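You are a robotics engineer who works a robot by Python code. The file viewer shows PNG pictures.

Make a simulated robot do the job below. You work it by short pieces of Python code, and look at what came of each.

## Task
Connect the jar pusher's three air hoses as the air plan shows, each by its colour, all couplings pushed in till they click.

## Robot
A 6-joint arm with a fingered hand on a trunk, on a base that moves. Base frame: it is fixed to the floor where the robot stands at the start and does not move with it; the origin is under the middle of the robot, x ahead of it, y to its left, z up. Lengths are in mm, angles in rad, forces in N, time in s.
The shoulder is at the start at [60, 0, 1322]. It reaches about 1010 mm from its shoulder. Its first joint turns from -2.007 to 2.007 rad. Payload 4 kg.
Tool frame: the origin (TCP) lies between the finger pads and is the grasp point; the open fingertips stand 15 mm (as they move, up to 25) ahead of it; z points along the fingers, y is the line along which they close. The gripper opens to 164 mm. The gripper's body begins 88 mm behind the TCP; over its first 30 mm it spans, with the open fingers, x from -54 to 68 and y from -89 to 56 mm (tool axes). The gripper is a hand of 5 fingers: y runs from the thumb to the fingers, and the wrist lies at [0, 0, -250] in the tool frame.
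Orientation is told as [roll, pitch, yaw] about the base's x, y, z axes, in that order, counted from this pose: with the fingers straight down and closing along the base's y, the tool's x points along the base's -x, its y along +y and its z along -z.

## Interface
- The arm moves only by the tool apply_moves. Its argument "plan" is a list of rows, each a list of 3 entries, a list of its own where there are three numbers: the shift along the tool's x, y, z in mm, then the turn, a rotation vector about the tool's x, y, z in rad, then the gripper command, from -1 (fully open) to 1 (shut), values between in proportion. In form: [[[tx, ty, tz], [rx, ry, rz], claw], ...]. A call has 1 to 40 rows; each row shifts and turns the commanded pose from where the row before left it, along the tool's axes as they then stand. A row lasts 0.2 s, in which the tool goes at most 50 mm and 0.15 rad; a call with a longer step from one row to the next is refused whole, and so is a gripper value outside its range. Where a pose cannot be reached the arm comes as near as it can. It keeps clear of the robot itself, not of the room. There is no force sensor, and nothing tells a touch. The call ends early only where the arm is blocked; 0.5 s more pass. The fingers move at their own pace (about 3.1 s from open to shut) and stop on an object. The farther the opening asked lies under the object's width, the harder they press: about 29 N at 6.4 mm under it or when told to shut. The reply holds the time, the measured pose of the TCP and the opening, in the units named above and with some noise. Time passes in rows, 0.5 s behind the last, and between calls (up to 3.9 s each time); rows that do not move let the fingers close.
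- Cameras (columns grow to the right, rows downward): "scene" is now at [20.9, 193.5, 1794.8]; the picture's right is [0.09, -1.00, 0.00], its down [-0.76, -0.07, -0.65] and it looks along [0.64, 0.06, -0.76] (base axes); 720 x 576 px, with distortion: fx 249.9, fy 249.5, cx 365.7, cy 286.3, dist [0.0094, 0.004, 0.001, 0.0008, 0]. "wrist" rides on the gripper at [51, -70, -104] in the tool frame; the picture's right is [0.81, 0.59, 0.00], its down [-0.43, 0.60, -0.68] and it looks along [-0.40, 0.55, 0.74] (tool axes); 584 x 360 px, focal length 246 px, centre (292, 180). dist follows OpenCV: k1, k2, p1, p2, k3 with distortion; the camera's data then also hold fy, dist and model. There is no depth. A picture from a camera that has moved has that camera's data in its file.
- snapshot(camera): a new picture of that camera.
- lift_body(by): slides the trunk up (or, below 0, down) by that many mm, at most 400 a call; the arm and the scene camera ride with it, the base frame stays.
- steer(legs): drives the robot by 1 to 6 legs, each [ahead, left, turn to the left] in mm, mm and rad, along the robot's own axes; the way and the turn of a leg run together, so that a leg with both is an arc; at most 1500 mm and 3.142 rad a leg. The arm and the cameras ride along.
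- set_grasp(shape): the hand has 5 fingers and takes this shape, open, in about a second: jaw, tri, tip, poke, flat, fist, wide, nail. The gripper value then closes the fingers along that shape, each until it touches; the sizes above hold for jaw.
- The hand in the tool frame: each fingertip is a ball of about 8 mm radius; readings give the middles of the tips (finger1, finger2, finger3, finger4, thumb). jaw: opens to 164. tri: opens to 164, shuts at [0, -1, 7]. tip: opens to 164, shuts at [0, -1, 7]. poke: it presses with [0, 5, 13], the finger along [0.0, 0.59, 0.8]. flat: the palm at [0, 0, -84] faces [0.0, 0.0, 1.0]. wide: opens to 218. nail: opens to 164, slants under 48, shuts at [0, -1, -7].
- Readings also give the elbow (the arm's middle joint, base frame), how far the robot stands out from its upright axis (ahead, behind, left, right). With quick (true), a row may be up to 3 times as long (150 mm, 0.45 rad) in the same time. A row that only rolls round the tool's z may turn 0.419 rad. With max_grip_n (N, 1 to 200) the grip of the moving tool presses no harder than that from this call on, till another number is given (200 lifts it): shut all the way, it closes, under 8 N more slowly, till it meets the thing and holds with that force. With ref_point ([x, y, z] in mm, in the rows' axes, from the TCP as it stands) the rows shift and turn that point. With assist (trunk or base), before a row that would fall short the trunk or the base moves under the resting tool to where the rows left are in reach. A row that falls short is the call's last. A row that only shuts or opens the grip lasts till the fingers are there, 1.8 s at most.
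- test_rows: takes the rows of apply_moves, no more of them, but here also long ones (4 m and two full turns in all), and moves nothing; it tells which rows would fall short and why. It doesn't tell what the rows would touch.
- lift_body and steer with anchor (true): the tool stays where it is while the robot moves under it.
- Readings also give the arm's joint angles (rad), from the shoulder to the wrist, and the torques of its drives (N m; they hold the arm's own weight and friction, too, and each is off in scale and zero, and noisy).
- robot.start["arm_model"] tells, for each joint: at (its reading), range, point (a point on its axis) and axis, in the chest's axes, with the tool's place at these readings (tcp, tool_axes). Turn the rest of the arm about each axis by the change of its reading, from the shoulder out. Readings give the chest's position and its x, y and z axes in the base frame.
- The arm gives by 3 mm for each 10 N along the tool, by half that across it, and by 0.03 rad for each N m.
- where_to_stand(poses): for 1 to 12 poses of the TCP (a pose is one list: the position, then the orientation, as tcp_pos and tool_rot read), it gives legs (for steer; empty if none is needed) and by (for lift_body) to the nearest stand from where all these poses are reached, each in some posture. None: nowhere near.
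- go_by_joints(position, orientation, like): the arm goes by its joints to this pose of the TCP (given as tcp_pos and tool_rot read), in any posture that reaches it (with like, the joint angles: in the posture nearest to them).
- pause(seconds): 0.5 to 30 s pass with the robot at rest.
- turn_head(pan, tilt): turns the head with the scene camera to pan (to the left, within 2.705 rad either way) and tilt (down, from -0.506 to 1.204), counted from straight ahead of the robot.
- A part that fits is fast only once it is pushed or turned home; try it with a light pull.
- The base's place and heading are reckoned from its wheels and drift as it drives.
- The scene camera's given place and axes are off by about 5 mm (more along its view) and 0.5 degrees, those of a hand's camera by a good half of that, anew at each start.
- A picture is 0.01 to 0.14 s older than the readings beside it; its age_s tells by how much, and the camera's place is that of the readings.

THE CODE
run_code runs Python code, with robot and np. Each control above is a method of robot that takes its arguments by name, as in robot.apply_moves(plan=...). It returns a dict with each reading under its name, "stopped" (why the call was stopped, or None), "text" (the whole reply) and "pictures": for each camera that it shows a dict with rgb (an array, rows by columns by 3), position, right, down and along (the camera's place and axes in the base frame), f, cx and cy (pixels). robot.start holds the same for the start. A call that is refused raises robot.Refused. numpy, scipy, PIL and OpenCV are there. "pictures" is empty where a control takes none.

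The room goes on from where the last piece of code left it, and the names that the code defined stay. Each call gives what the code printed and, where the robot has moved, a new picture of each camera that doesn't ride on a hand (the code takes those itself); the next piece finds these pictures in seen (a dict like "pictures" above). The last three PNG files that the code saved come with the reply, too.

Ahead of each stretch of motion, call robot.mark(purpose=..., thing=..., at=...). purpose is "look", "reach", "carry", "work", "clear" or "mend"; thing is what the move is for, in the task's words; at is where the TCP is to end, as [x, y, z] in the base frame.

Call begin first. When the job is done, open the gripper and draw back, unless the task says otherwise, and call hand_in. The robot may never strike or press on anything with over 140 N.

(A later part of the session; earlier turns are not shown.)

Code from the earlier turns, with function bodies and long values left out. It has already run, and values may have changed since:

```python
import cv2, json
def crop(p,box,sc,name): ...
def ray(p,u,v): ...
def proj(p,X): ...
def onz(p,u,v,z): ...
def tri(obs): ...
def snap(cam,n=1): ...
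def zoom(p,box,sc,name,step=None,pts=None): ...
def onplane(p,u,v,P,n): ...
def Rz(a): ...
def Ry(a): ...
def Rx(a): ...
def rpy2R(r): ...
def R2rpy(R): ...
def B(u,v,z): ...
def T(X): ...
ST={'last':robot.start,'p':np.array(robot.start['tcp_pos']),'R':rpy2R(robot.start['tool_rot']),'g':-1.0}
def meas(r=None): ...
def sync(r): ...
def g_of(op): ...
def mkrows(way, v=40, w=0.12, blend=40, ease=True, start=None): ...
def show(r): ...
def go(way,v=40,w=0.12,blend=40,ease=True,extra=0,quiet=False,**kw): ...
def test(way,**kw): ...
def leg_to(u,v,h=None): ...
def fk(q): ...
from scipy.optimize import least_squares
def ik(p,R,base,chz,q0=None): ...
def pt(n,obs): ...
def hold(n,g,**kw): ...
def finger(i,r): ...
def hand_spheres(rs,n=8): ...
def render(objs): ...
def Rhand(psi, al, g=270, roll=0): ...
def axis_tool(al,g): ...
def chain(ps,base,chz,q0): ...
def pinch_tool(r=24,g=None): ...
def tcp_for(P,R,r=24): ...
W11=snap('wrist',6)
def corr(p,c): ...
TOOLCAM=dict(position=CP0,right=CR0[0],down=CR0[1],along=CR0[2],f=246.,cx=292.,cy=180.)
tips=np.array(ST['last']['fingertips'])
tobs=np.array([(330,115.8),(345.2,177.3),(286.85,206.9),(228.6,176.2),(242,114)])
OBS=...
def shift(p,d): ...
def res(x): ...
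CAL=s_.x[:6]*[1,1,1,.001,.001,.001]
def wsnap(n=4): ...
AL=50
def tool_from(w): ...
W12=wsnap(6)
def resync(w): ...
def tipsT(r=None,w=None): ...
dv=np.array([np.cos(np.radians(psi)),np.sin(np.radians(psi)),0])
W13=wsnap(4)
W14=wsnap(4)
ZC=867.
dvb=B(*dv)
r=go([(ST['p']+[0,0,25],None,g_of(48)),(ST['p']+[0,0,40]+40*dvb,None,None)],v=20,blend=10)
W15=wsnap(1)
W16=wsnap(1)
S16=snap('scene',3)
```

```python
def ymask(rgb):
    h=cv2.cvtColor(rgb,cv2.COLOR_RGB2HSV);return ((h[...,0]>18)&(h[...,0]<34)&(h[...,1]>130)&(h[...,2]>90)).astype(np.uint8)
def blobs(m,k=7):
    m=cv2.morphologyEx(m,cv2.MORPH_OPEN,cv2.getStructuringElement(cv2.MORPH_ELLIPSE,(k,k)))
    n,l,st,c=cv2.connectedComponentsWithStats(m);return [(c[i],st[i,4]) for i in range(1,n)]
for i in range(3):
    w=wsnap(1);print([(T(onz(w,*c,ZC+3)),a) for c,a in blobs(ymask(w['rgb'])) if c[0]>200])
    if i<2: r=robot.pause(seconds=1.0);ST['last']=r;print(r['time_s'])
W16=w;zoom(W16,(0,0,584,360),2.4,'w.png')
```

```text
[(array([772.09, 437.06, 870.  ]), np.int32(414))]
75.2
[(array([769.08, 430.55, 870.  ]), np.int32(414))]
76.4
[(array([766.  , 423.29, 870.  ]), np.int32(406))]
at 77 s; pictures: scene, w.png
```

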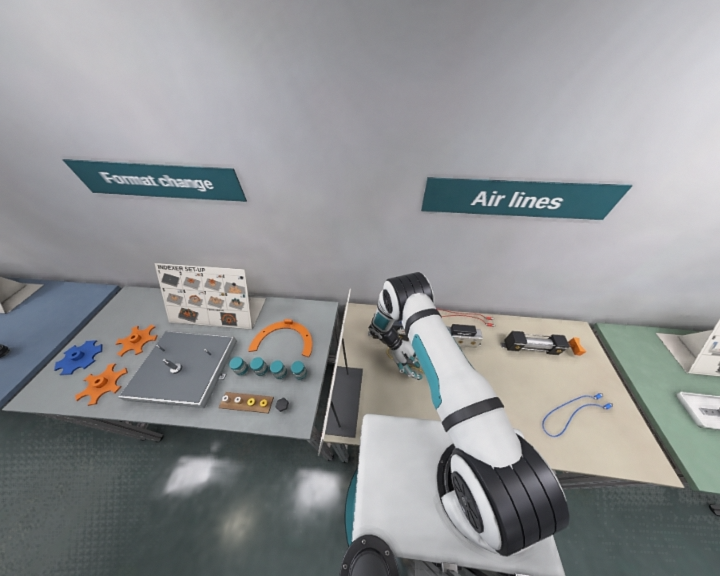

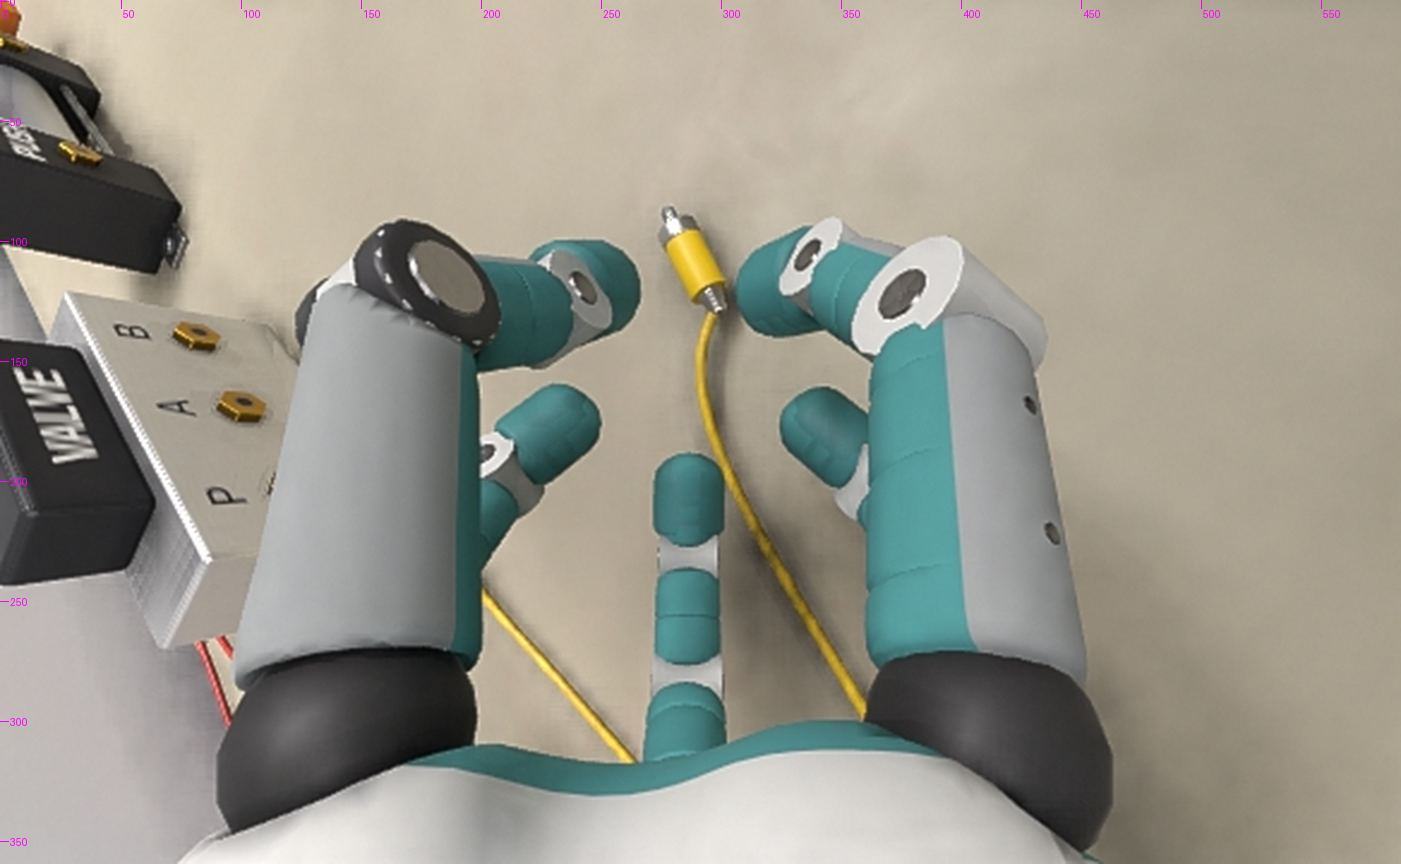

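```python
def cmask(rgb,col):
    h=cv2.cvtColor(rgb,cv2.COLOR_RGB2HSV).astype(int);H,S,V=h[...,0],h[...,1],h[...,2]
    if col=='y': return (H>17)&(H<34)&(S>125)&(V>60)
    if col=='r': return ((H<9)|(H>170))&(S>120)&(V>55)
    if col=='b': return (H>101)&(H<122)&(S>120)&(V>55)
def teal(rgb):
    h=cv2.cvtColor(rgb,cv2.COLOR_RGB2HSV).astype(int);return (h[...,0]>72)&(h[...,0]<100)&(h[...,1]>50)
def circ(c,d,r,n=20):
    a=np.cross(d,[0.1,0.2,1]);a/=np.linalg.norm(a);b=np.cross(d,a);t=np.linspace(0,2*np.pi,n,endpoint=False)
    return c+r*(np.outer(np.cos(t),a)+np.outer(np.sin(t),b))
def fproj(p,X):
    X=np.atleast_2d(X)-p['position'];z=X@p['along'];return np.stack([p['cx']+p['f']*(X@p['right'])/z,p['cy']+p['f']*(X@p['down'])/z],1)
DIM=dict(R=6.8,L=22.,tip=26.)   # body radius, length, body centre to stem tip
def sil(p,c,d,s0,s1,r0,r1,box,ss=4):
    uv=fproj(p,np.vstack([circ(c+d*s0,d,r0),circ(c+d*s1,d,r1)]))
    im=np.zeros(((box[3]-box[1])*ss,(box[2]-box[0])*ss),np.uint8)
    h=cv2.convexHull(np.round(((uv-[box[0],box[1]]+.5)*ss-.5)*16).astype(np.int32))
    cv2.fillConvexPoly(im,h,255,cv2.LINE_AA,4)
    return cv2.resize(im,(box[2]-box[0],box[3]-box[1]),interpolation=cv2.INTER_AREA)/255.
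from scipy.optimize import minimize
def hd(psi,pit=0): return B(np.cos(np.radians(psi))*np.cos(np.radians(pit)),np.sin(np.radians(psi))*np.cos(np.radians(pit)),np.sin(np.radians(pit)))
def fit_table(w,col,guess,psi0,free=False,z=None):
    z=z or ZC;m=cmask(w['rgb'],col);g=fproj(w,guess)[0]
    k=max(3,int(246*6/((guess-w['position'])@w['along']))|1)
    bl=blobs(m.astype(np.uint8),k)
    if not bl: return None
    c=min(bl,key=lambda b:np.linalg.norm(b[0]-g))[0]
    box=[max(0,int(c[0]-35)),max(0,int(c[1]-35)),min(584,int(c[0]+35)),min(360,int(c[1]+35))];sl=np.s_[box[1]:box[3],box[0]:box[2]]
    mo=cv2.morphologyEx(m.astype(np.uint8),cv2.MORPH_OPEN,cv2.getStructuringElement(cv2.MORPH_ELLIPSE,(k,k)))
    M=(m&(cv2.dilate(mo,np.ones((5,5),np.uint8))>0))[sl].astype(float);wt=1-cv2.dilate(teal(w['rgb']).astype(np.uint8),np.ones((3,3),np.uint8))[sl].astype(float)
    c0=onz(w,*c,z)
    def cost(x):
        R_,L_=(x[3],x[4]) if free else (DIM['R'],DIM['L'])
        cc=c0+[x[0],x[1],0];d=hd(x[2]);S=sil(w,cc,d,-L_/2,L_/2,R_,R_,box)
        s=(w['position']-cc)@d
        if s<-L_/2: S=S*(1-sil(w,cc,d,-L_/2-7,-L_/2,3,5,box))
        if s>L_/2: S=S*(1-sil(w,cc,d,L_/2,L_/2+5,7.2,7.2,box))
        return (((S-M)**2)*wt).sum()
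    x0=np.array([0,0,psi0]+([DIM['R'],DIM['L']] if free else []),float);st=np.array([2,2,8,.5,1][:len(x0)])
    s=minimize(cost,x0,method='Nelder-Mead',options=dict(initial_simplex=np.vstack([x0,x0+np.diag(st)]),xatol=.05,fatol=.05))
    return c0+[s.x[0],s.x[1],0],s.x[2],round(s.fun,1),s.x[3:]
def outline(w,c,d):
    L=DIM['L'];return np.vstack([fproj(w,c+d*DIM['tip']),fproj(w,circ(c-d*L/2,d,DIM['R'],8)),fproj(w,circ(c+d*L/2,d,DIM['R'],8))])
import time;t=time.time()
for w,g in [(W13,B(812,512,867)),(W15,B(772,437,867)),(W16,B(766,423,867)),(W12,B(803,514,867))]:
    f=fit_table(w,'y',g,-114,free=w is not W12);print(T(f[0]),f[1:])
print(time.time()-t)
f=fit_table(W13,'y',B(812,512,867),-114);zoom(W13,(260,125,350,215),10,'w.png',step=5,pts=outline(W13,f[0],hd(f[1])))
print(T(onz(W13,286.3,143,867)),T(f[0]),ST['last']['pictures'].keys())
```

```text
[810.74 513.59 867.  ] (np.float64(-113.51849818347736), np.float64(17.8), array([ 6.7 , 21.34]))
[774.22 439.84 867.  ] (np.float64(-110.46821518299048), np.float64(18.6), array([ 6.67, 21.57]))
[767.11 423.67 867.  ] (np.float64(-111.88794237664847), np.float64(21.4), array([ 6.52, 21.65]))
[802.56 515.5  867.  ] (np.float64(-114.4882119213111), np.float64(12.5), array([], dtype=float64))
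0.4055447578430176
[799.49 490.23 867.  ] [810.73 513.52 867.  ] dict_keys([])
at 77 s; pictures: w.png
```

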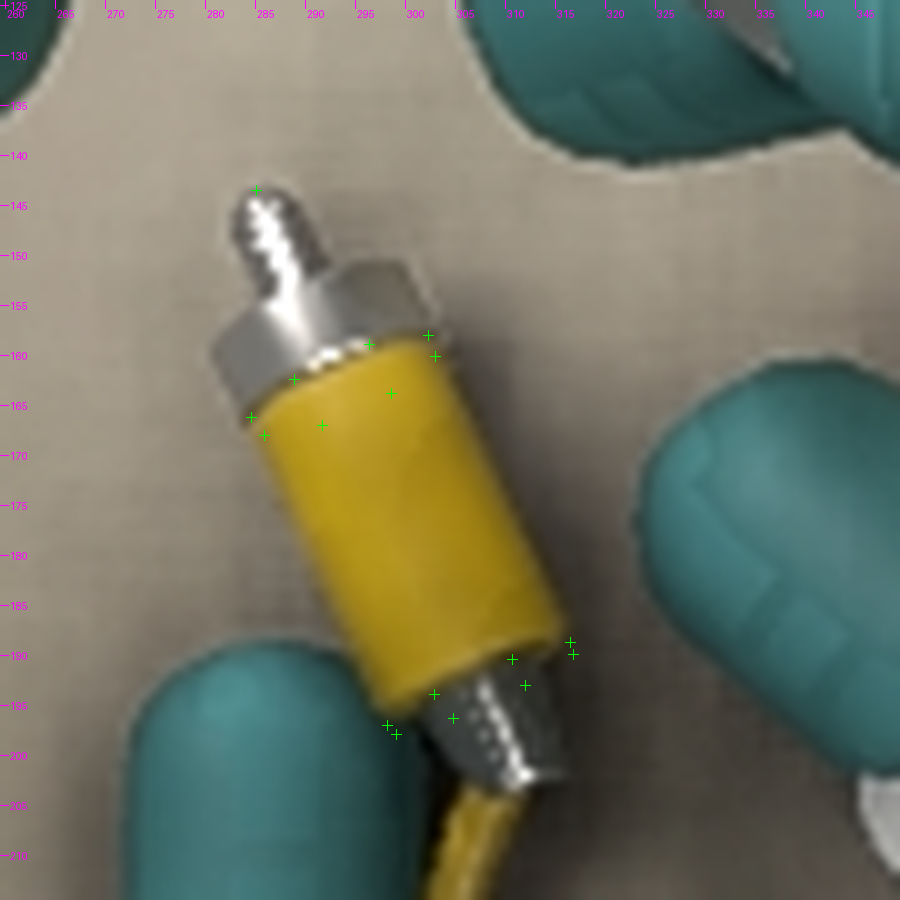

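```python
DIM.update(R=6.65,L=21.5)
ZB=870.3
def descend(w,c,psi,al,vel=np.zeros(3),dt=1.4,back=3.5,force=6,g=1):
    resync(w);R=Rhand(psi,al);P=c+vel*dt-back*hd(psi);P[2]=ZB
    tgt=tcp_for(P,R,25)
    mid=tgt.copy();mid[2]=min(ST['p'][2],tgt[2]+9)
    rows,poses=mkrows([(mid,R,None),(tgt,R,None)],v=9,blend=2,ease=False)
    rows+=[[[0,0,0],[0,0,0],ST['g']],[[0,0,0],[0,0,0],g]]
    r=robot.apply_moves(plan=rows,max_grip_n=force);ST['last']=r;ST['p'],ST['R'],ST['g']=tgt,R,g
    show(r);print(len(rows),'rows',r['fingertips']);return r
w1=wsnap(1);f1=fit_table(w1,'y',B(765,420,867),-112);vel=6.3*hd(-113)
resync(w1);R=Rhand(f1[1],AL);P=f1[0]+vel*3.2-3.5*hd(f1[1]);P[2]=ZB+13
robot.mark(purpose='reach',thing='yellow hose, first coupling',at=tcp_for(P-[0,0,13],R,25).tolist())
r=go([(tcp_for(P,R,25),R,g_of(43))],v=30)
w2=wsnap(1);f2=fit_table(w2,'y',P-[0,0,13],f1[1]);print(T(f1[0]),f1[1:3],T(f2[0]),f2[1:3])
if f2[2]<45 and np.linalg.norm(f2[0]-f1[0])<22:
    r=descend(w2,f2[0],f2[1],AL,vel,1.25)
    W17=wsnap(1)
    zoom(W17,(220,100,370,250),7,'w.png')
zoom(w2,(220,100,370,250),7,'a.png',pts=outline(w2,f2[0],hd(f2[1])))
```

```text
t 82.4 stopped None | tcp(T) [747.9  374.02 905.3 ] rpy [-0.876, 0.005, -0.23] open 44.3 | err [ 0.54 -1.39  2.01] [-0.002, 0.006, -0.004]
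  q [-0.215, 1.421, 0.0, 1.639, -0.934, 0.922, -0.091] tau [-0.74, -22.0, 0.66, -2.08, -0.14, 1.02, -0.07] base [275.5, 500.9, 0.139] chest z 1451.1
[756.69 397.84 867.  ] (np.float64(-110.54412039231917), np.float64(30.6)) [750.92 382.46 867.  ] (np.float64(-107.53748840465624), np.float64(24.2))
t 85.5 stopped None | tcp(T) [745.24 371.46 892.8 ] rpy [-0.871, -0.001, -0.167] open 0.0 | err [-1.36  0.19  2.51] [0.001, -0.001, 0.006]
  q [-0.227, 1.452, 0.0, 1.646, -1.012, 0.894, -0.045] tau [0.55, -19.61, 0.4, -1.37, 0.03, 0.72, -0.1] base [275.5, 501.0, 0.139] chest z 1451.2
4 rows [[9.9, -2.7, 11.8], [8.4, 8.6, 11.6], [-10.6, 9.1, 11.9], [-9.8, -3.4, 12.4], [0.3, -9.1, 11.2]]
at 86 s; pictures: scene, w.png, a.png
```

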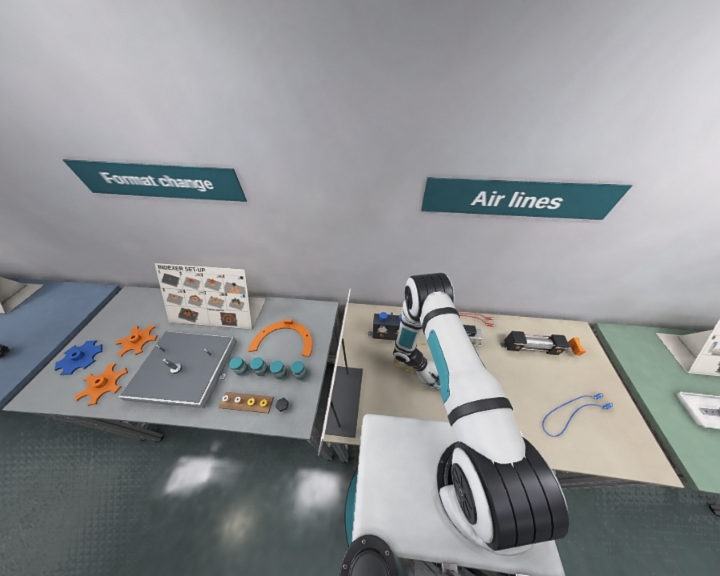

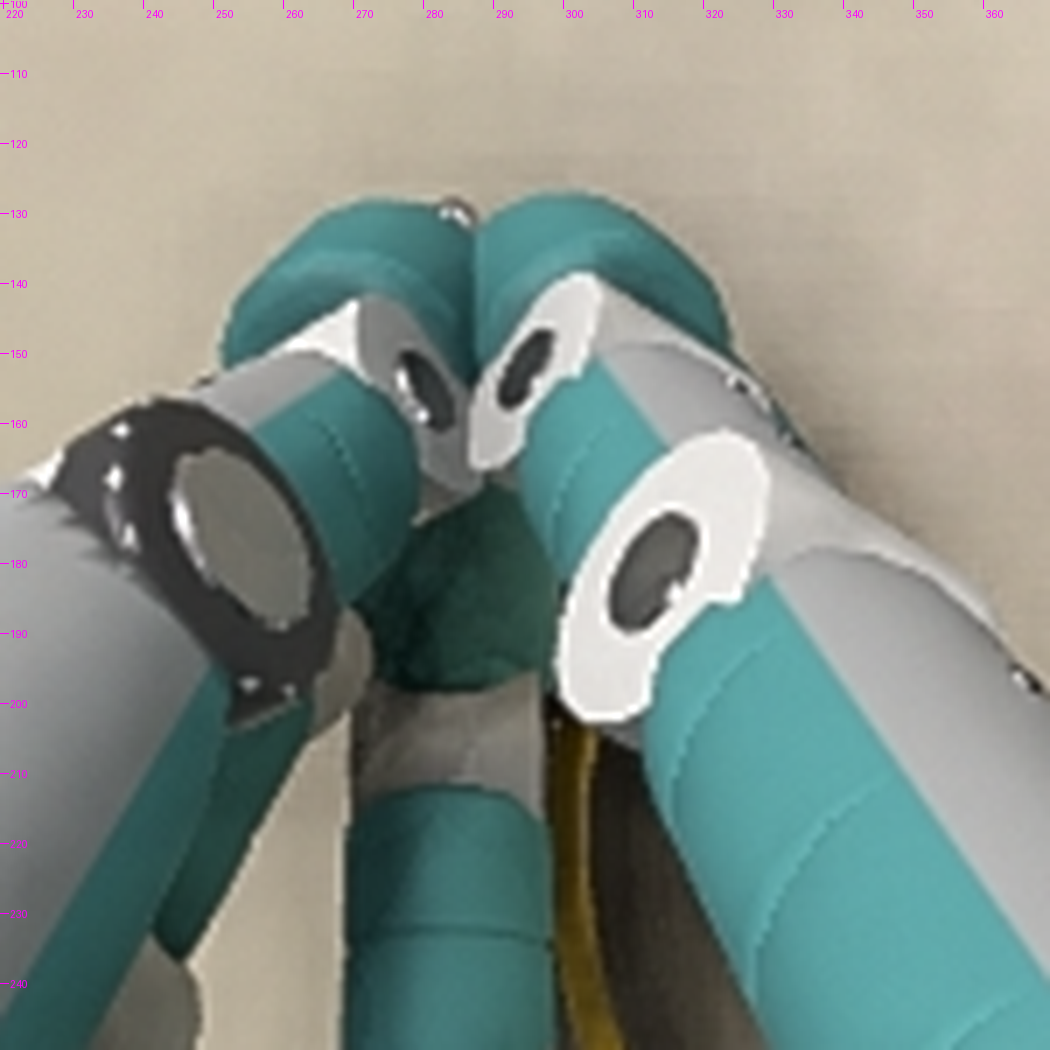

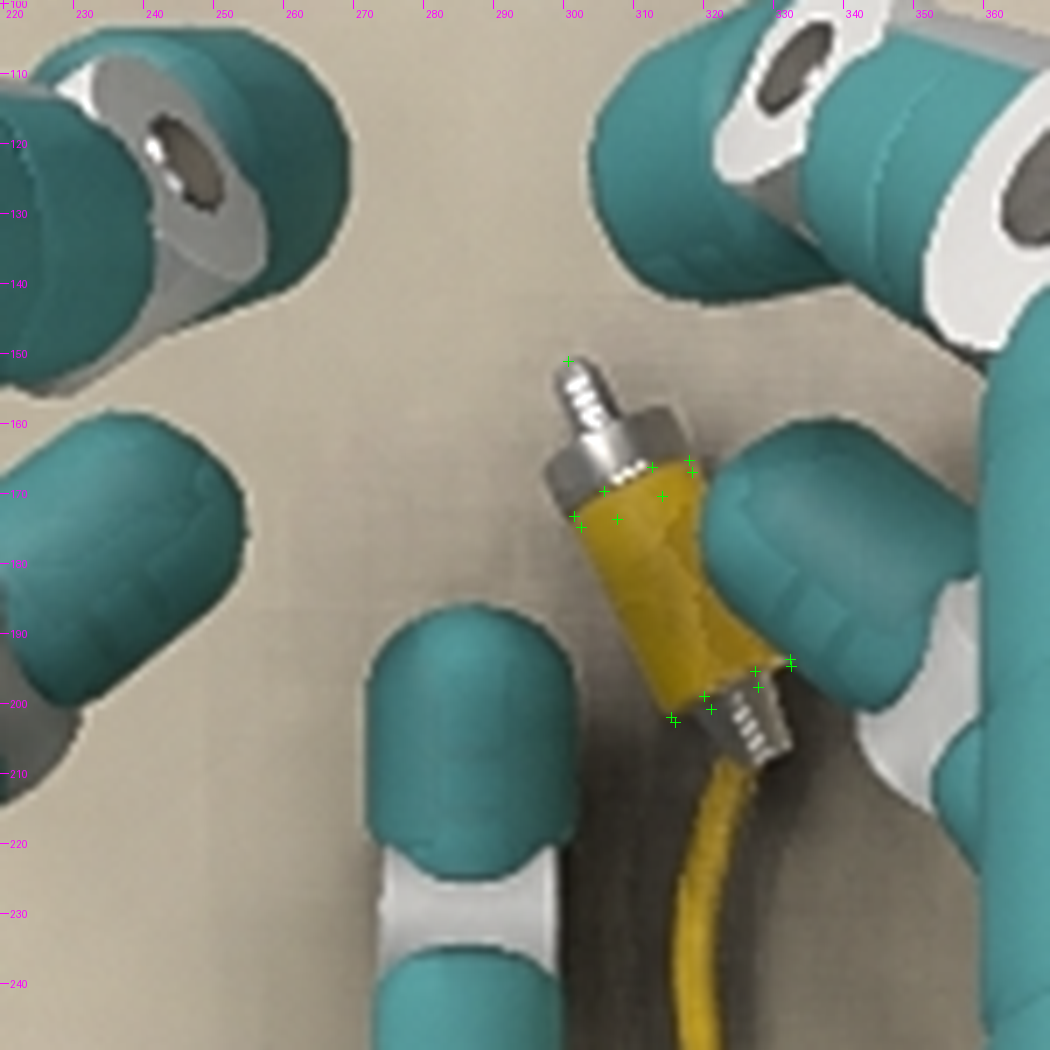

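```python
W17=wsnap(1)
robot.mark(purpose='carry',thing='yellow hose, first coupling',at=(ST['p']+[0,0,14]).tolist())
r=go([(ST['p']+[0,0,14],None,None)],v=7,ease=False);print(r['fingertips'])
W18=wsnap(1)
zoom(W17,(220,90,370,250),7,'a.png');zoom(W18,(220,90,370,250),7,'w.png')
```

```text
t 88.7 stopped None | tcp(T) [743.75 370.85 904.  ] rpy [-0.871, -0.001, -0.167] open 0.0 | err [-2.85 -0.41 -0.29] [0.001, -0.001, 0.006]
  q [-0.227, 1.415, 0.0, 1.681, -1.012, 0.894, -0.047] tau [0.28, -21.76, 0.44, -2.42, 0.1, 1.22, -0.12] base [275.5, 500.9, 0.139] chest z 1451.0
[[9.4, -3.1, 11.1], [4.2, 8.8, 11.4], [-8.8, 10.1, 13.3], [-7.8, -2.6, 11.1], [-0.7, -10.2, 10.1]]
at 89 s; pictures: scene, a.png, w.png
```

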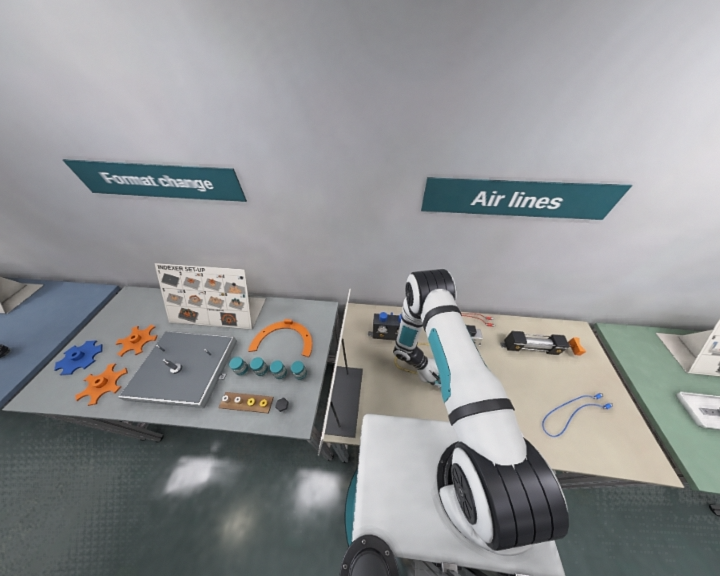

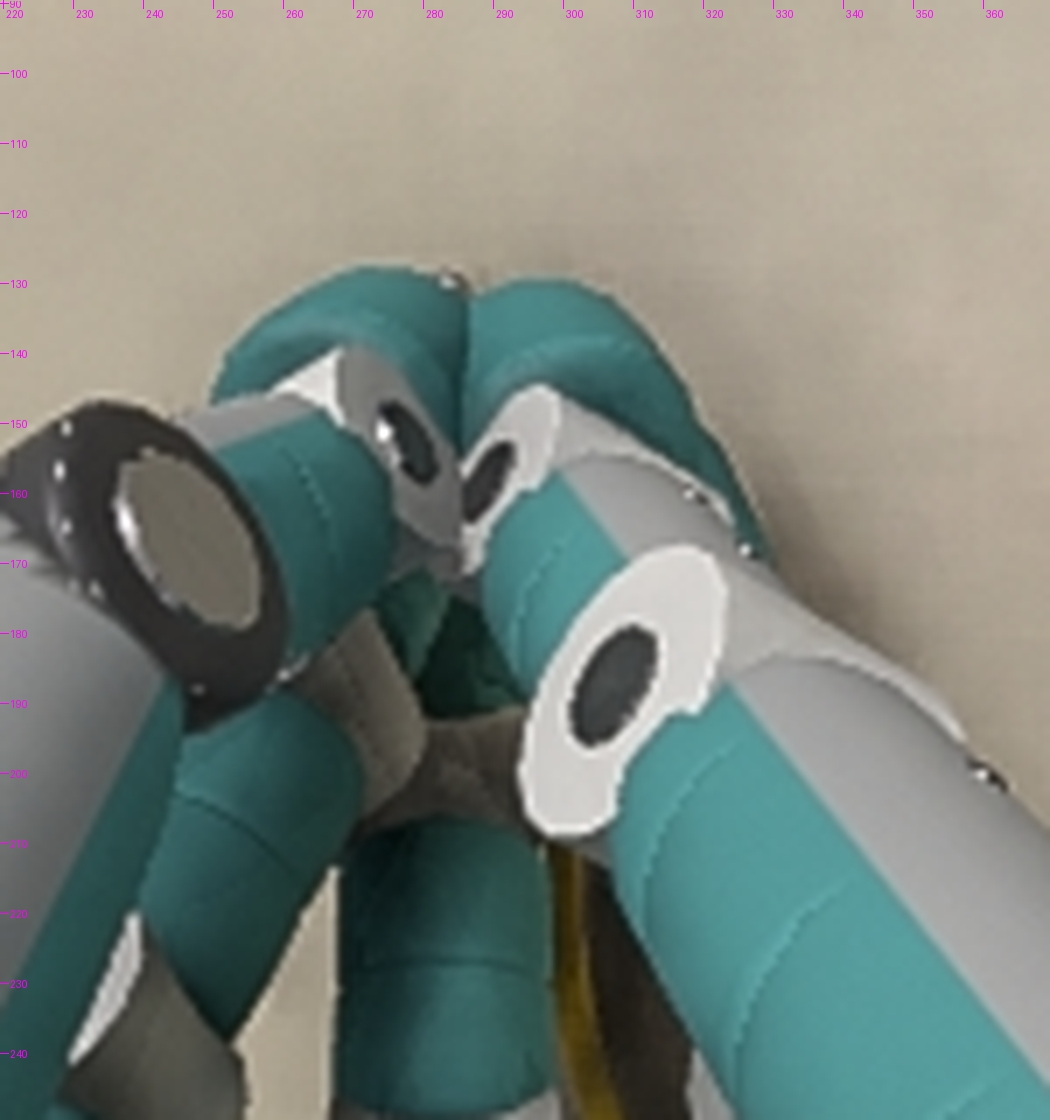

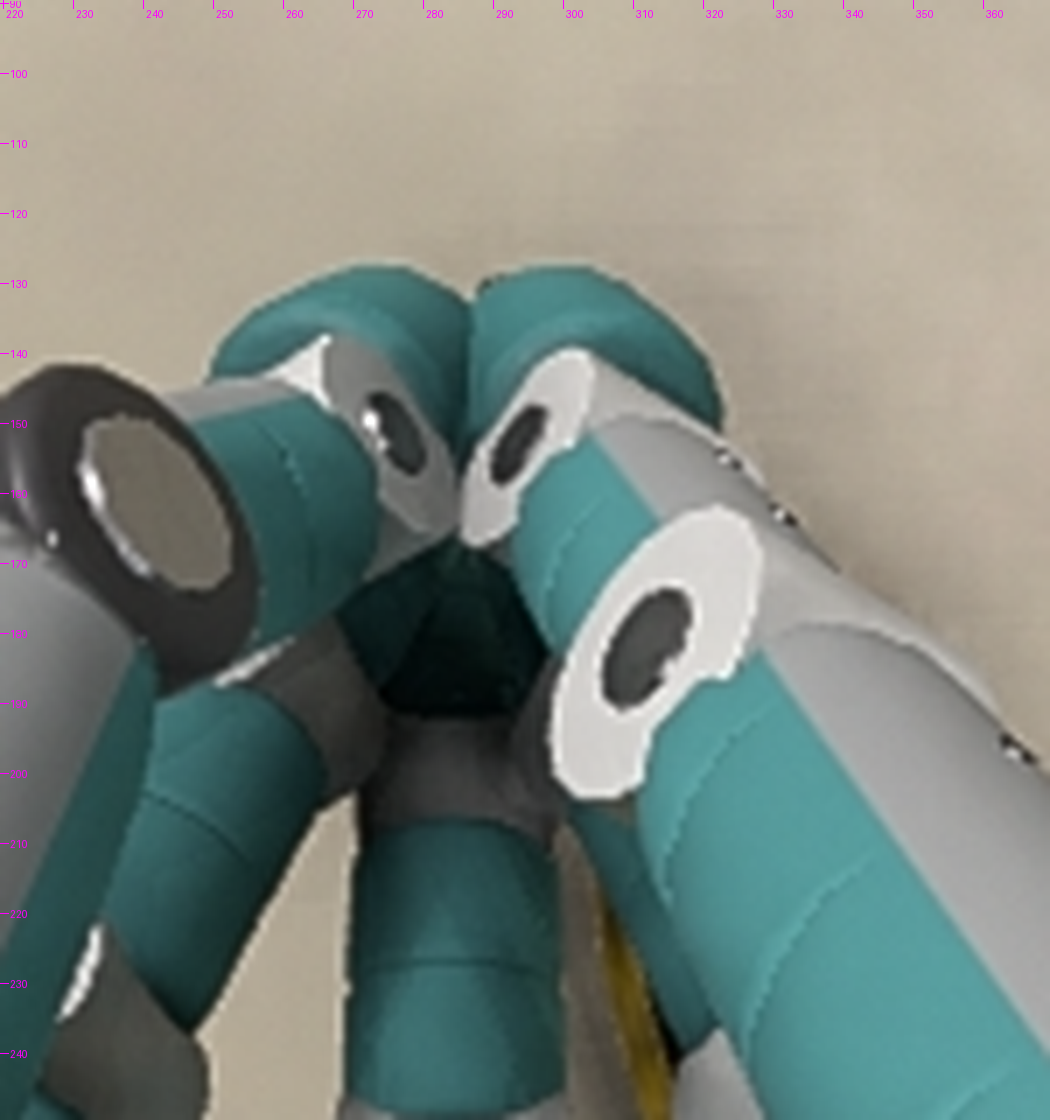

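```python
zoom(W15,(0,0,140,280),5,'a.png');zoom(W13,(0,0,140,240),5.5,'b.png');zoom(W18,(0,0,584,360),2.4,'w.png')
```

```text
at 89 s; pictures: a.png, b.png, w.png
```

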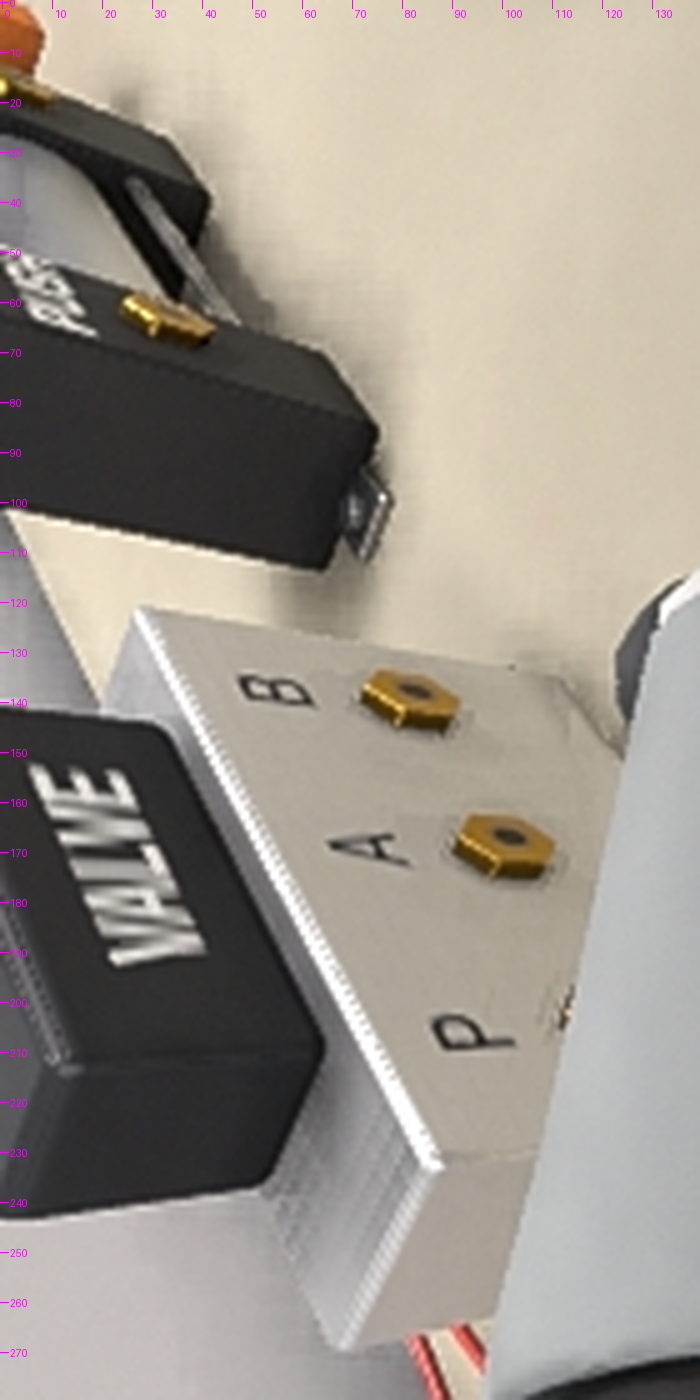

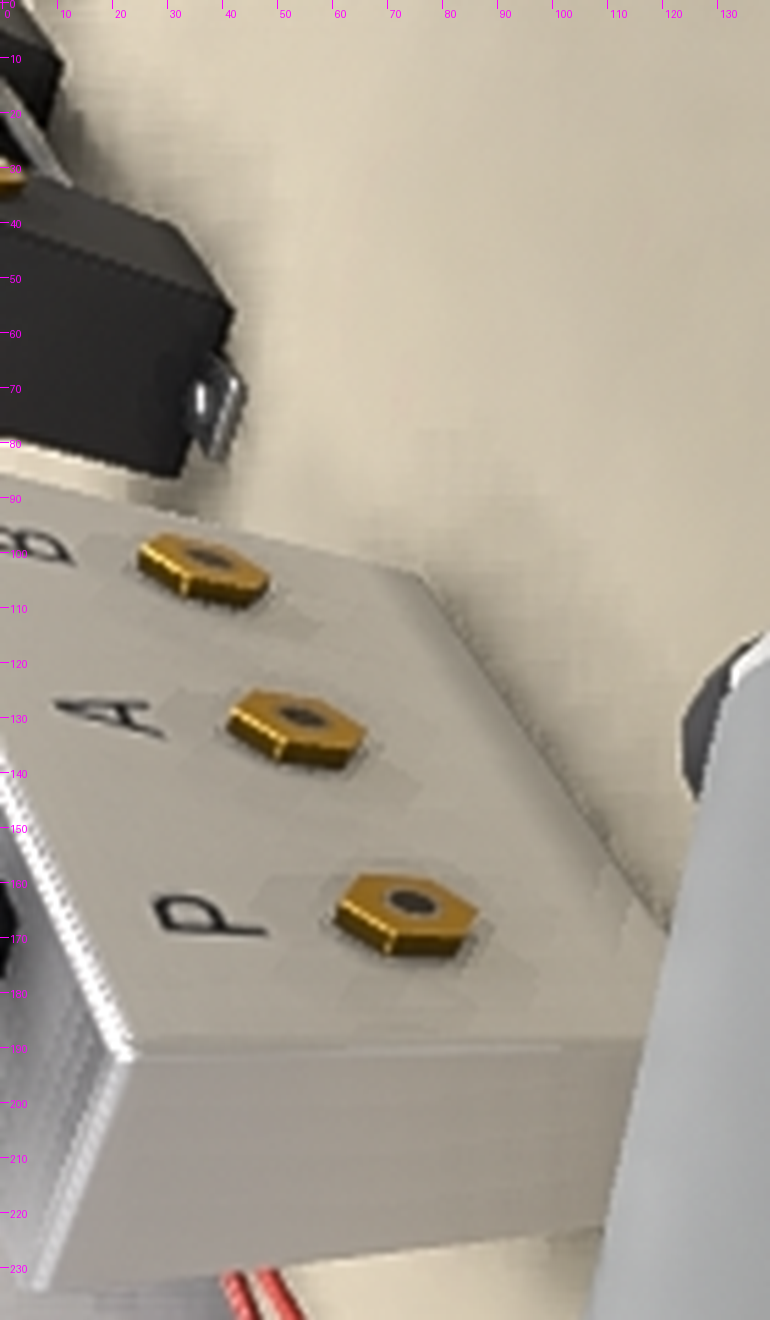

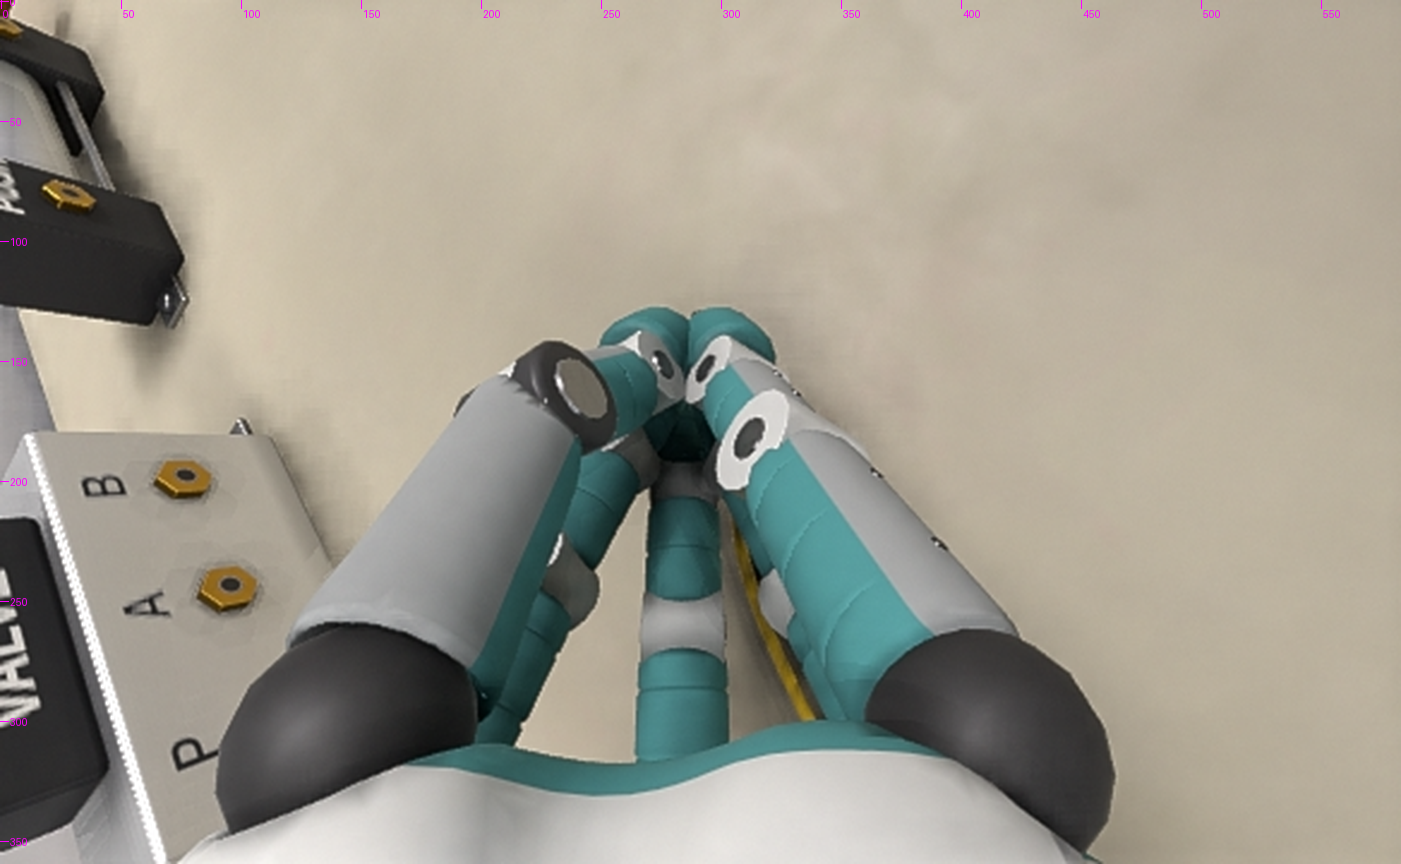

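```python
zoom(W18,(0,60,140,270),6,'a.png')
def hole(w,u,v,rad=4):
    g=w['rgb'].astype(float);R=g[...,0];best=np.array([u,v],float)
    for it in range(4):
        x0,y0=np.round(best).astype(int);ys,xs=np.mgrid[y0-rad-1:y0+rad+2,x0-rad-1:x0+rad+2]
        p=R[ys,xs];m=np.hypot(xs-best[0],ys-best[1])<=rad+.5
        lo=p[m].min();hi=np.percentile(p[m],85);wt=np.clip((hi-p)/(hi-lo)-0.3,0,1)*m
        best=np.array([(wt*xs).sum(),(wt*ys).sum()])/wt.sum()
    return best
r13,r15,r18,r12=W13['raw'],W15['raw'],W18['raw'],W12['raw']
NEW={'Bh':[(r13,37.4,100.8),(r15,82.3,137.7),(r18,77,198)],'Ah':[(r13,54.2,129.8),(r15,101.6,166.6),(r18,95.7,243.3)],'PUSHh':[(r15,34,61.5),(r18,29,80)]}
for k in('Bh','Ah'):
    NEW[k]=[(p,*hole(p,u,v,4)) for p,u,v in NEW[k]];print([np.round(a[1:],1) for a in NEW[k]])
OBS.update(NEW)
OBS['vbFR']=[(r13,75.3,103.5),(r15,112.3,135),(r18,112.5,181)]
OBS['vFR']+=[(r15,27,121),(r18,11.5,180)];OBS['vFL']+=[(r13,22.5,191),(r15,86.5,232.5)]
OBS['pbFL']+=[(r13,42,55.7),(r15,75.3,85.3),(r18,76.3,107)]
OBS['pbBL']=[(W11,86.7,99),(r13,31.5,86),(r15,65,113.5),(r18,63.5,135)]
OBS['pbFR']=[(W11,82.5,58.7),(r13,31.2,40),(r15,64.3,70),(r18,66.5,84.7)]
OBS['ytipn']+=[(r12,316.2,159.6)];OBS['ytipf']+=[(r12,277.8,179.4)]
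stand2=[W11,r12,r13,r15,r18]
views=[]
for o in OBS.values():
    for p,u,v in o:
        if not any(p is q for q in views):views.append(p)
names=list(OBS);X0=np.array([tri(OBS[n])[0] for n in names]);nv=len(views)
tips12=np.array([[30.2,-9.9,6.6],[18.7,25.6,6.7],[-18.7,25.6,6.7],[-30,-9.9,6.6],[0,-31.8,6.7]])
def res(x):
    c=x[:6]*[1,1,1,.001,.001,.001];d=x[6:9]*[1,1,.001];E=x[9:9+6*nv].reshape(-1,6);X=x[9+6*nv:].reshape(-1,3);o=[]
    Q=[corr(p if any(p is s for s in stand2) else shift(p,d),c+e*[1,1,1,.001,.001,.001]) for p,e in zip(views,E)]
    for n,P in zip(names,X):
        for p,u,v in OBS[n]:
            q=Q[[p is a for a in views].index(True)];o+=list((fproj(q,P)[0]-[u,v])/(0.3 if n[-1]=='h' else 0.7))
    o+=list(((fproj(corr(TOOLCAM,c),tips)-tobs)/1.5).ravel())
    return np.r_[o,x[:3]/3,x[3:6]/5,x[6:8]/4,x[8]/6,(E/[.6,.6,.6,1.5,1.5,1.5]).ravel()]
s_=least_squares(res,np.r_[np.zeros(9+6*nv),X0.ravel()],loss='soft_l1');print(s_.x[:9],np.sqrt(np.mean(s_.fun**2)))
sd=np.sqrt(np.diag(np.linalg.inv(s_.jac.T@s_.jac)));print(sd[:9])
for n,P,e in zip(names,s_.x[9+6*nv:].reshape(-1,3),sd[9+6*nv:].reshape(-1,3)):print(n,T(P),e)
print(s_.x[9:9+6*nv].reshape(-1,6));C2=s_.x[:6]*[1,1,1,.001,.001,.001]
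print(proj(corr(TOOLCAM,C2),tips)-tobs, corr(TOOLCAM,C2)['position'])
```

```text
[array([ 37.4, 102.6]), array([ 82.7, 138.3]), array([ 77. , 197.5])]
[array([ 54.5, 129.9]), array([101.5, 166.9]), array([ 95.6, 243.1])]
[ 2.58 -1.11  1.64 -3.24 -5.53  9.75 -0.06 -0.2  -1.37] 0.41607959558379604
[0.52 0.63 1.54 3.11 2.08 3.62 1.34 2.11 2.76]
P [939.27 338.61 898.29] [2.04 1.8  2.99]
A [939.06 283.66 897.98] [2.31 2.08 3.18]
B [938.25 229.04 898.87] [2.5  2.26 3.22]
PUSH [936.2   39.77 899.59] [3.29 3.03 2.71]
6 [943.24 547.15 888.98] [ 6.24  5.32 13.09]
vFL [944.12 367.89 936.44] [1.65 1.36 1.78]
vFR [942.32 200.69 937.36] [2.23 1.55 1.89]
rFR [943.82 511.25 988.58] [5.51 5.4  9.33]
rbFR [944.49 510.69 853.63] [2.32 1.66 4.11]
pbFL [941.44  62.34 854.57] [3.1  2.48 2.51]
ptFL [941.83  62.35 935.79] [3.11 2.62 2.41]
ptBL [994.02  63.02 936.86] [3.42 2.76 2.48]
ptBR [992.45  15.31 938.22] [3.64 2.93 2.52]
solBR [982.32 235.66 972.38] [2.31 1.88 2.1 ]
solBL [982.92 331.75 972.1 ] [2.05 1.66 2.07]
yfar [839.33 497.01 859.36] [2.16 2.14 6.34]
ytipf [827.99 473.24 860.16] [2.48 2.75 6.85]
ytipn [792.79 489.35 858.64] [1.69 2.78 8.  ]
dotPUSH [ 754.    130.59 1174.57] [2.33 3.61 5.92]
dotB [ 756.31  203.05 1170.27] [2.27 2.51 7.37]
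dotA [ 756.01  242.44 1178.64] [2.25 1.89 8.23]
Bh [938.52 226.58 897.2 ] [2.12 1.66 1.96]
Ah [936.58 283.57 898.3 ] [1.7  1.41 1.85]
PUSHh [933.54  40.18 899.14] [3.85 4.18 2.48]
vbFR [940.99 200.71 855.14] [2.88 2.72 2.5 ]
pbBL [993.55  62.58 854.28] [4.21 4.26 2.94]
pbFR [939.63  14.42 855.83] [4.29 5.55 3.13]
[[ 0.06  0.06  0.16  0.19 -0.05  0.12]
 [ 0.13 -0.1  -0.11 -0.47 -0.7   0.18]
 [-0.   -0.01  0.02  0.22 -0.17 -0.1 ]
 [ 0.02  0.45  0.28  1.84 -1.12  0.91]
 [-0.1  -0.1   0.02 -0.47  0.41  0.19]
 [ 0.09 -0.38  0.06 -0.15 -0.67 -0.63]
 [-0.6  -0.01 -0.44 -0.33  1.94 -0.12]
 [ 0.08 -0.17 -0.04 -0.6   0.53 -0.03]
 [ 0.22  0.14 -0.01  0.17 -0.26 -0.03]
 [-0.19 -0.1  -0.11 -0.19  0.37 -0.02]]
[[ 0.16  0.51]
 [-1.38  0.15]
 [ 0.9  -2.25]
 [ 0.17  1.87]
 [ 0.64 -0.04]] [  52.92  -68.25 -102.04]
at 89 s; pictures: a.png
```

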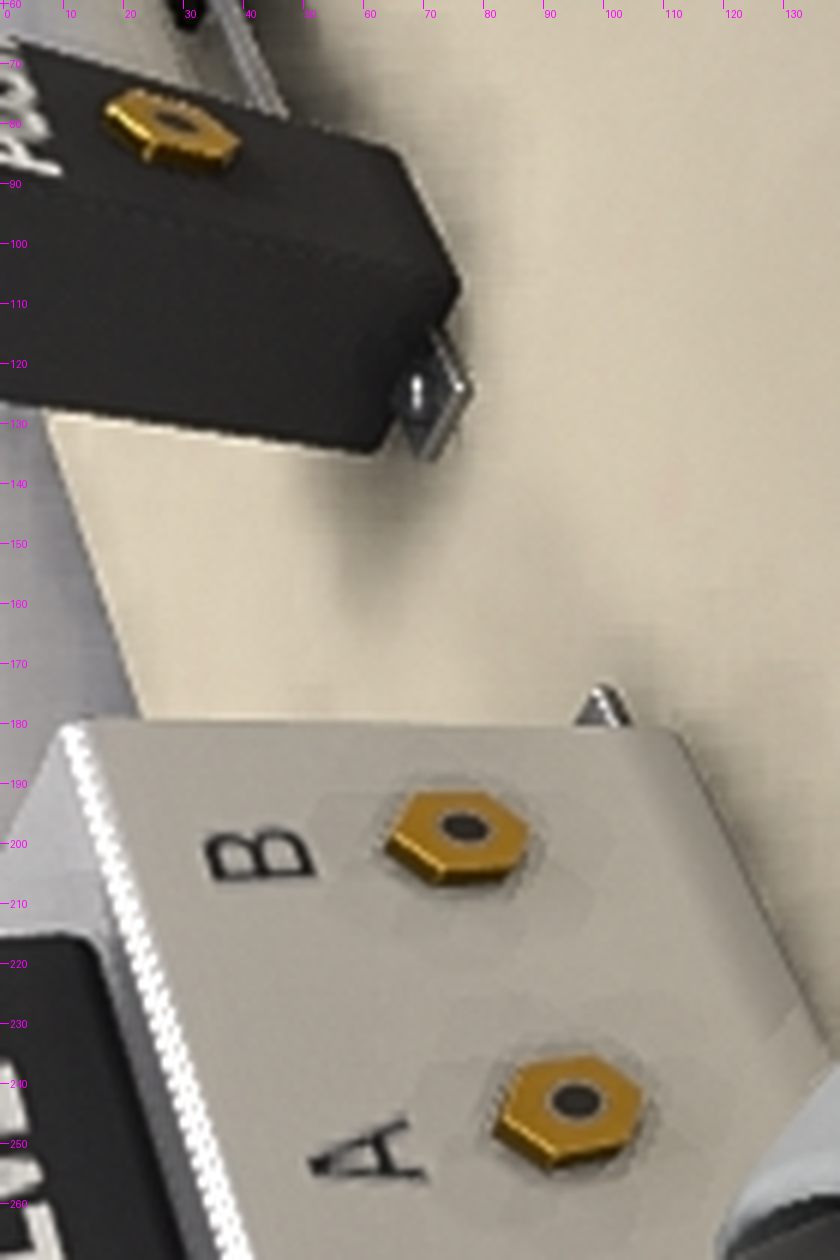

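```python
TC=corr(TOOLCAM,CAL)
def joint(u,v,ang,off):
    e=np.array([np.cos(np.radians(ang)),np.sin(np.radians(ang)),0]);n=np.array([-e[1],e[0],0]);n=n*np.sign(n@TC['position'])
    X=onplane(TC,u,v,n*off,n);return np.array([X@e,X[2],(X-TC['position'])@TC['along']])
for name,dj,k in [('r28',(330.5,110.5),(368.5,127)),('r32',(336,106),(375,122)),('r36',(342.3,99.5),(383,116)),('shut',(294,153),(311,182))]:
    print(name,'DJ',joint(*dj,-18,7.5),'K',joint(*k,-18,8.5))
for name,dj,k in [('r28',(249,126),(195,126)),('r36',(238,114.5),(180,111))]:
    print('thumb',name,'DJ',joint(*dj,270,8.5),'K',joint(*k,270,10))
zoom(W14,(190,85,430,330),5.5,'a.png')
```

```text
r28 DJ [ 42.57  -7.18 102.03] K [ 54.8  -38.28  72.04]
r32 DJ [45.67 -8.22 99.59] K [ 57.11 -38.68  70.49]
r36 DJ [49.22 -8.45 97.49] K [ 59.81 -39.21  68.64]
shut DJ [ 17.39  -9.26 114.14] K [ 28.37 -39.15  85.72]
thumb r28 DJ [ 36.42 -12.87 100.58] K [ 55.14 -40.8   69.09]
thumb r36 DJ [ 42.81 -13.05  96.93] K [ 60.42 -40.33  66.54]
at 89 s; pictures: a.png
```

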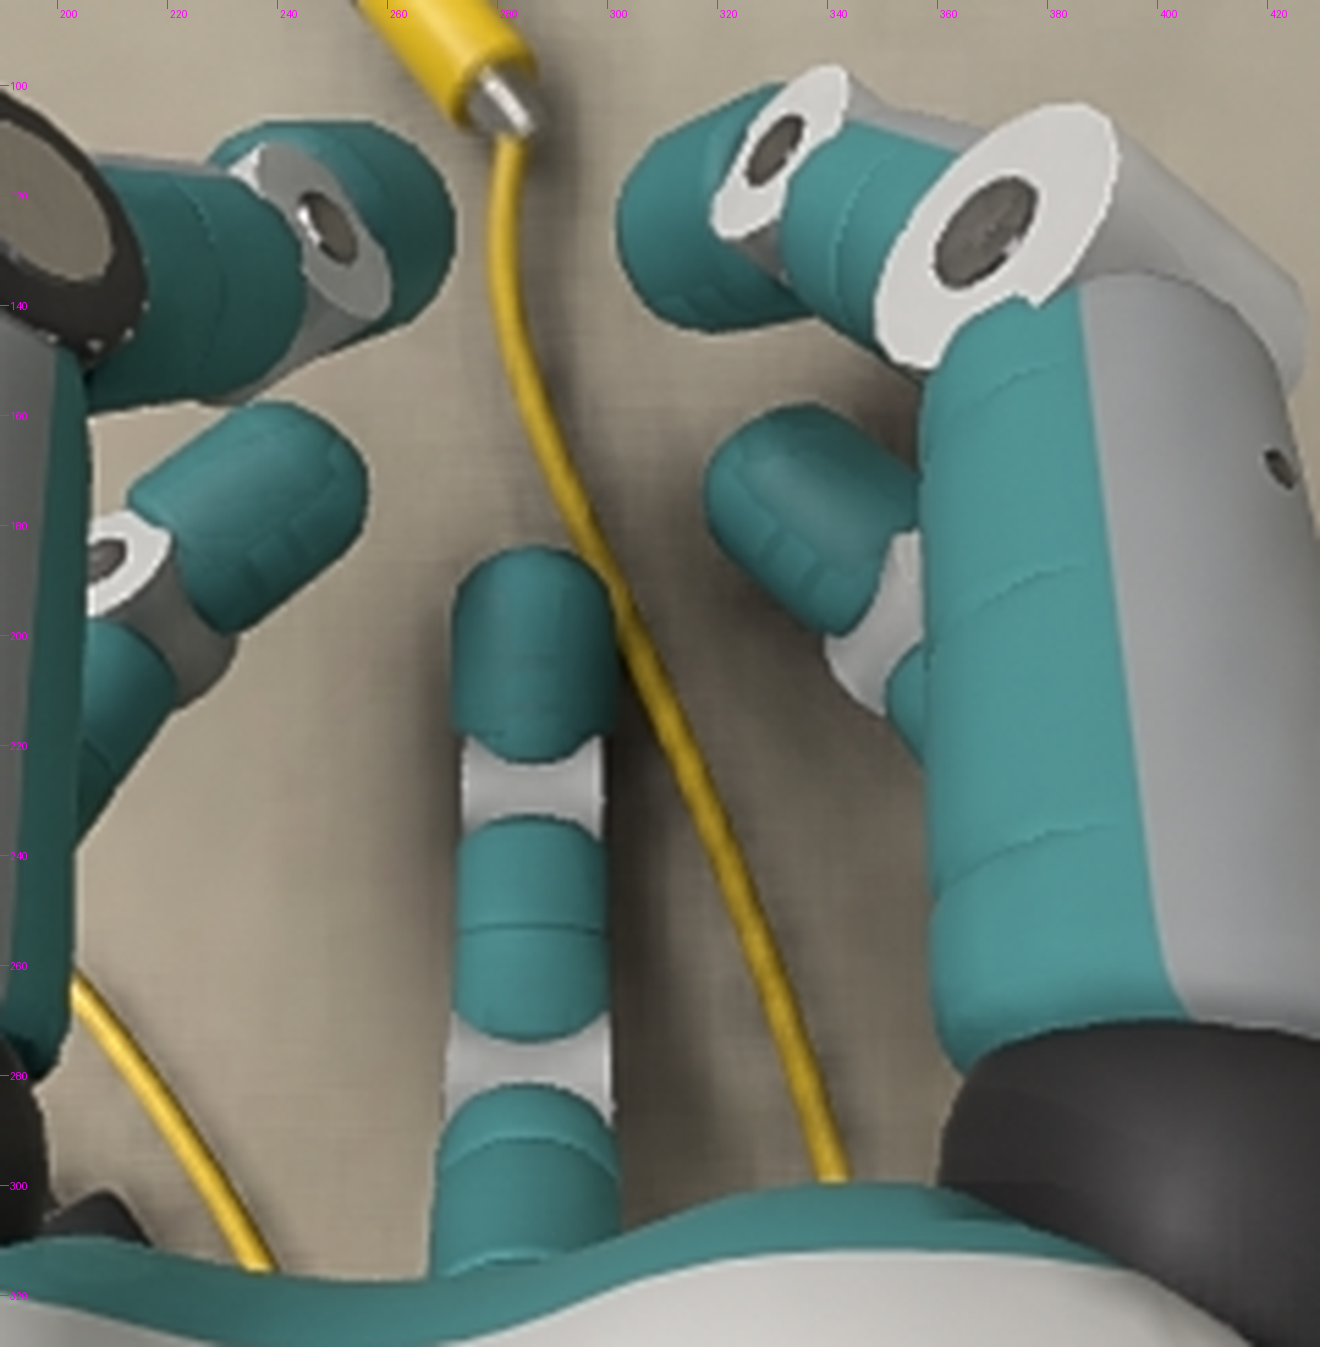

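```python
ZT=857.5;ZC=864.5;AL=42
resync(W18);R=Rhand(-108,AL)
P=B(742,350,ZC+32)
robot.mark(purpose='mend',thing='yellow hose, first coupling',at=tcp_for(P-[0,0,29],R,24).tolist())
r=go([(tcp_for(P,R,24),R,g_of(32))],v=60,w=.15,ease=False,extra=2,max_grip_n=6);print(r['fingertips'])
w1=wsnap(1);f1=fit_table(w1,'y',B(742,350,ZC),-108);print(f1 and (T(f1[0]),f1[1:3]))
zoom(w1,(0,0,584,360),2.4,'w.png',pts=outline(w1,f1[0],hd(f1[1])) if f1 else None)
```

```text
t 90.1 stopped None | tcp(T) [738.66 339.65 913.5 ] rpy [-0.731, -0.001, -0.186] open 32.4 | err [-0.33 -1.09 -1.19] [0.002, -0.001, -0.005]
  q [-0.091, 1.311, 0.0, 1.826, -1.155, 0.733, -0.005] tau [-0.15, -20.47, 0.29, -1.67, 0.02, 0.99, -0.05] base [275.5, 501.0, 0.139] chest z 1451.1
[[23.6, -7.6, 6.5], [14.4, 19.3, 6.4], [-14.4, 19.2, 6.2], [-22.0, -6.6, 6.3], [0.6, -23.8, 5.3]]
(array([998.72, 193.99, 864.5 ]), (np.float64(-28.654360734386103), np.float64(57.7)))
at 90 s; pictures: scene, w.png
```

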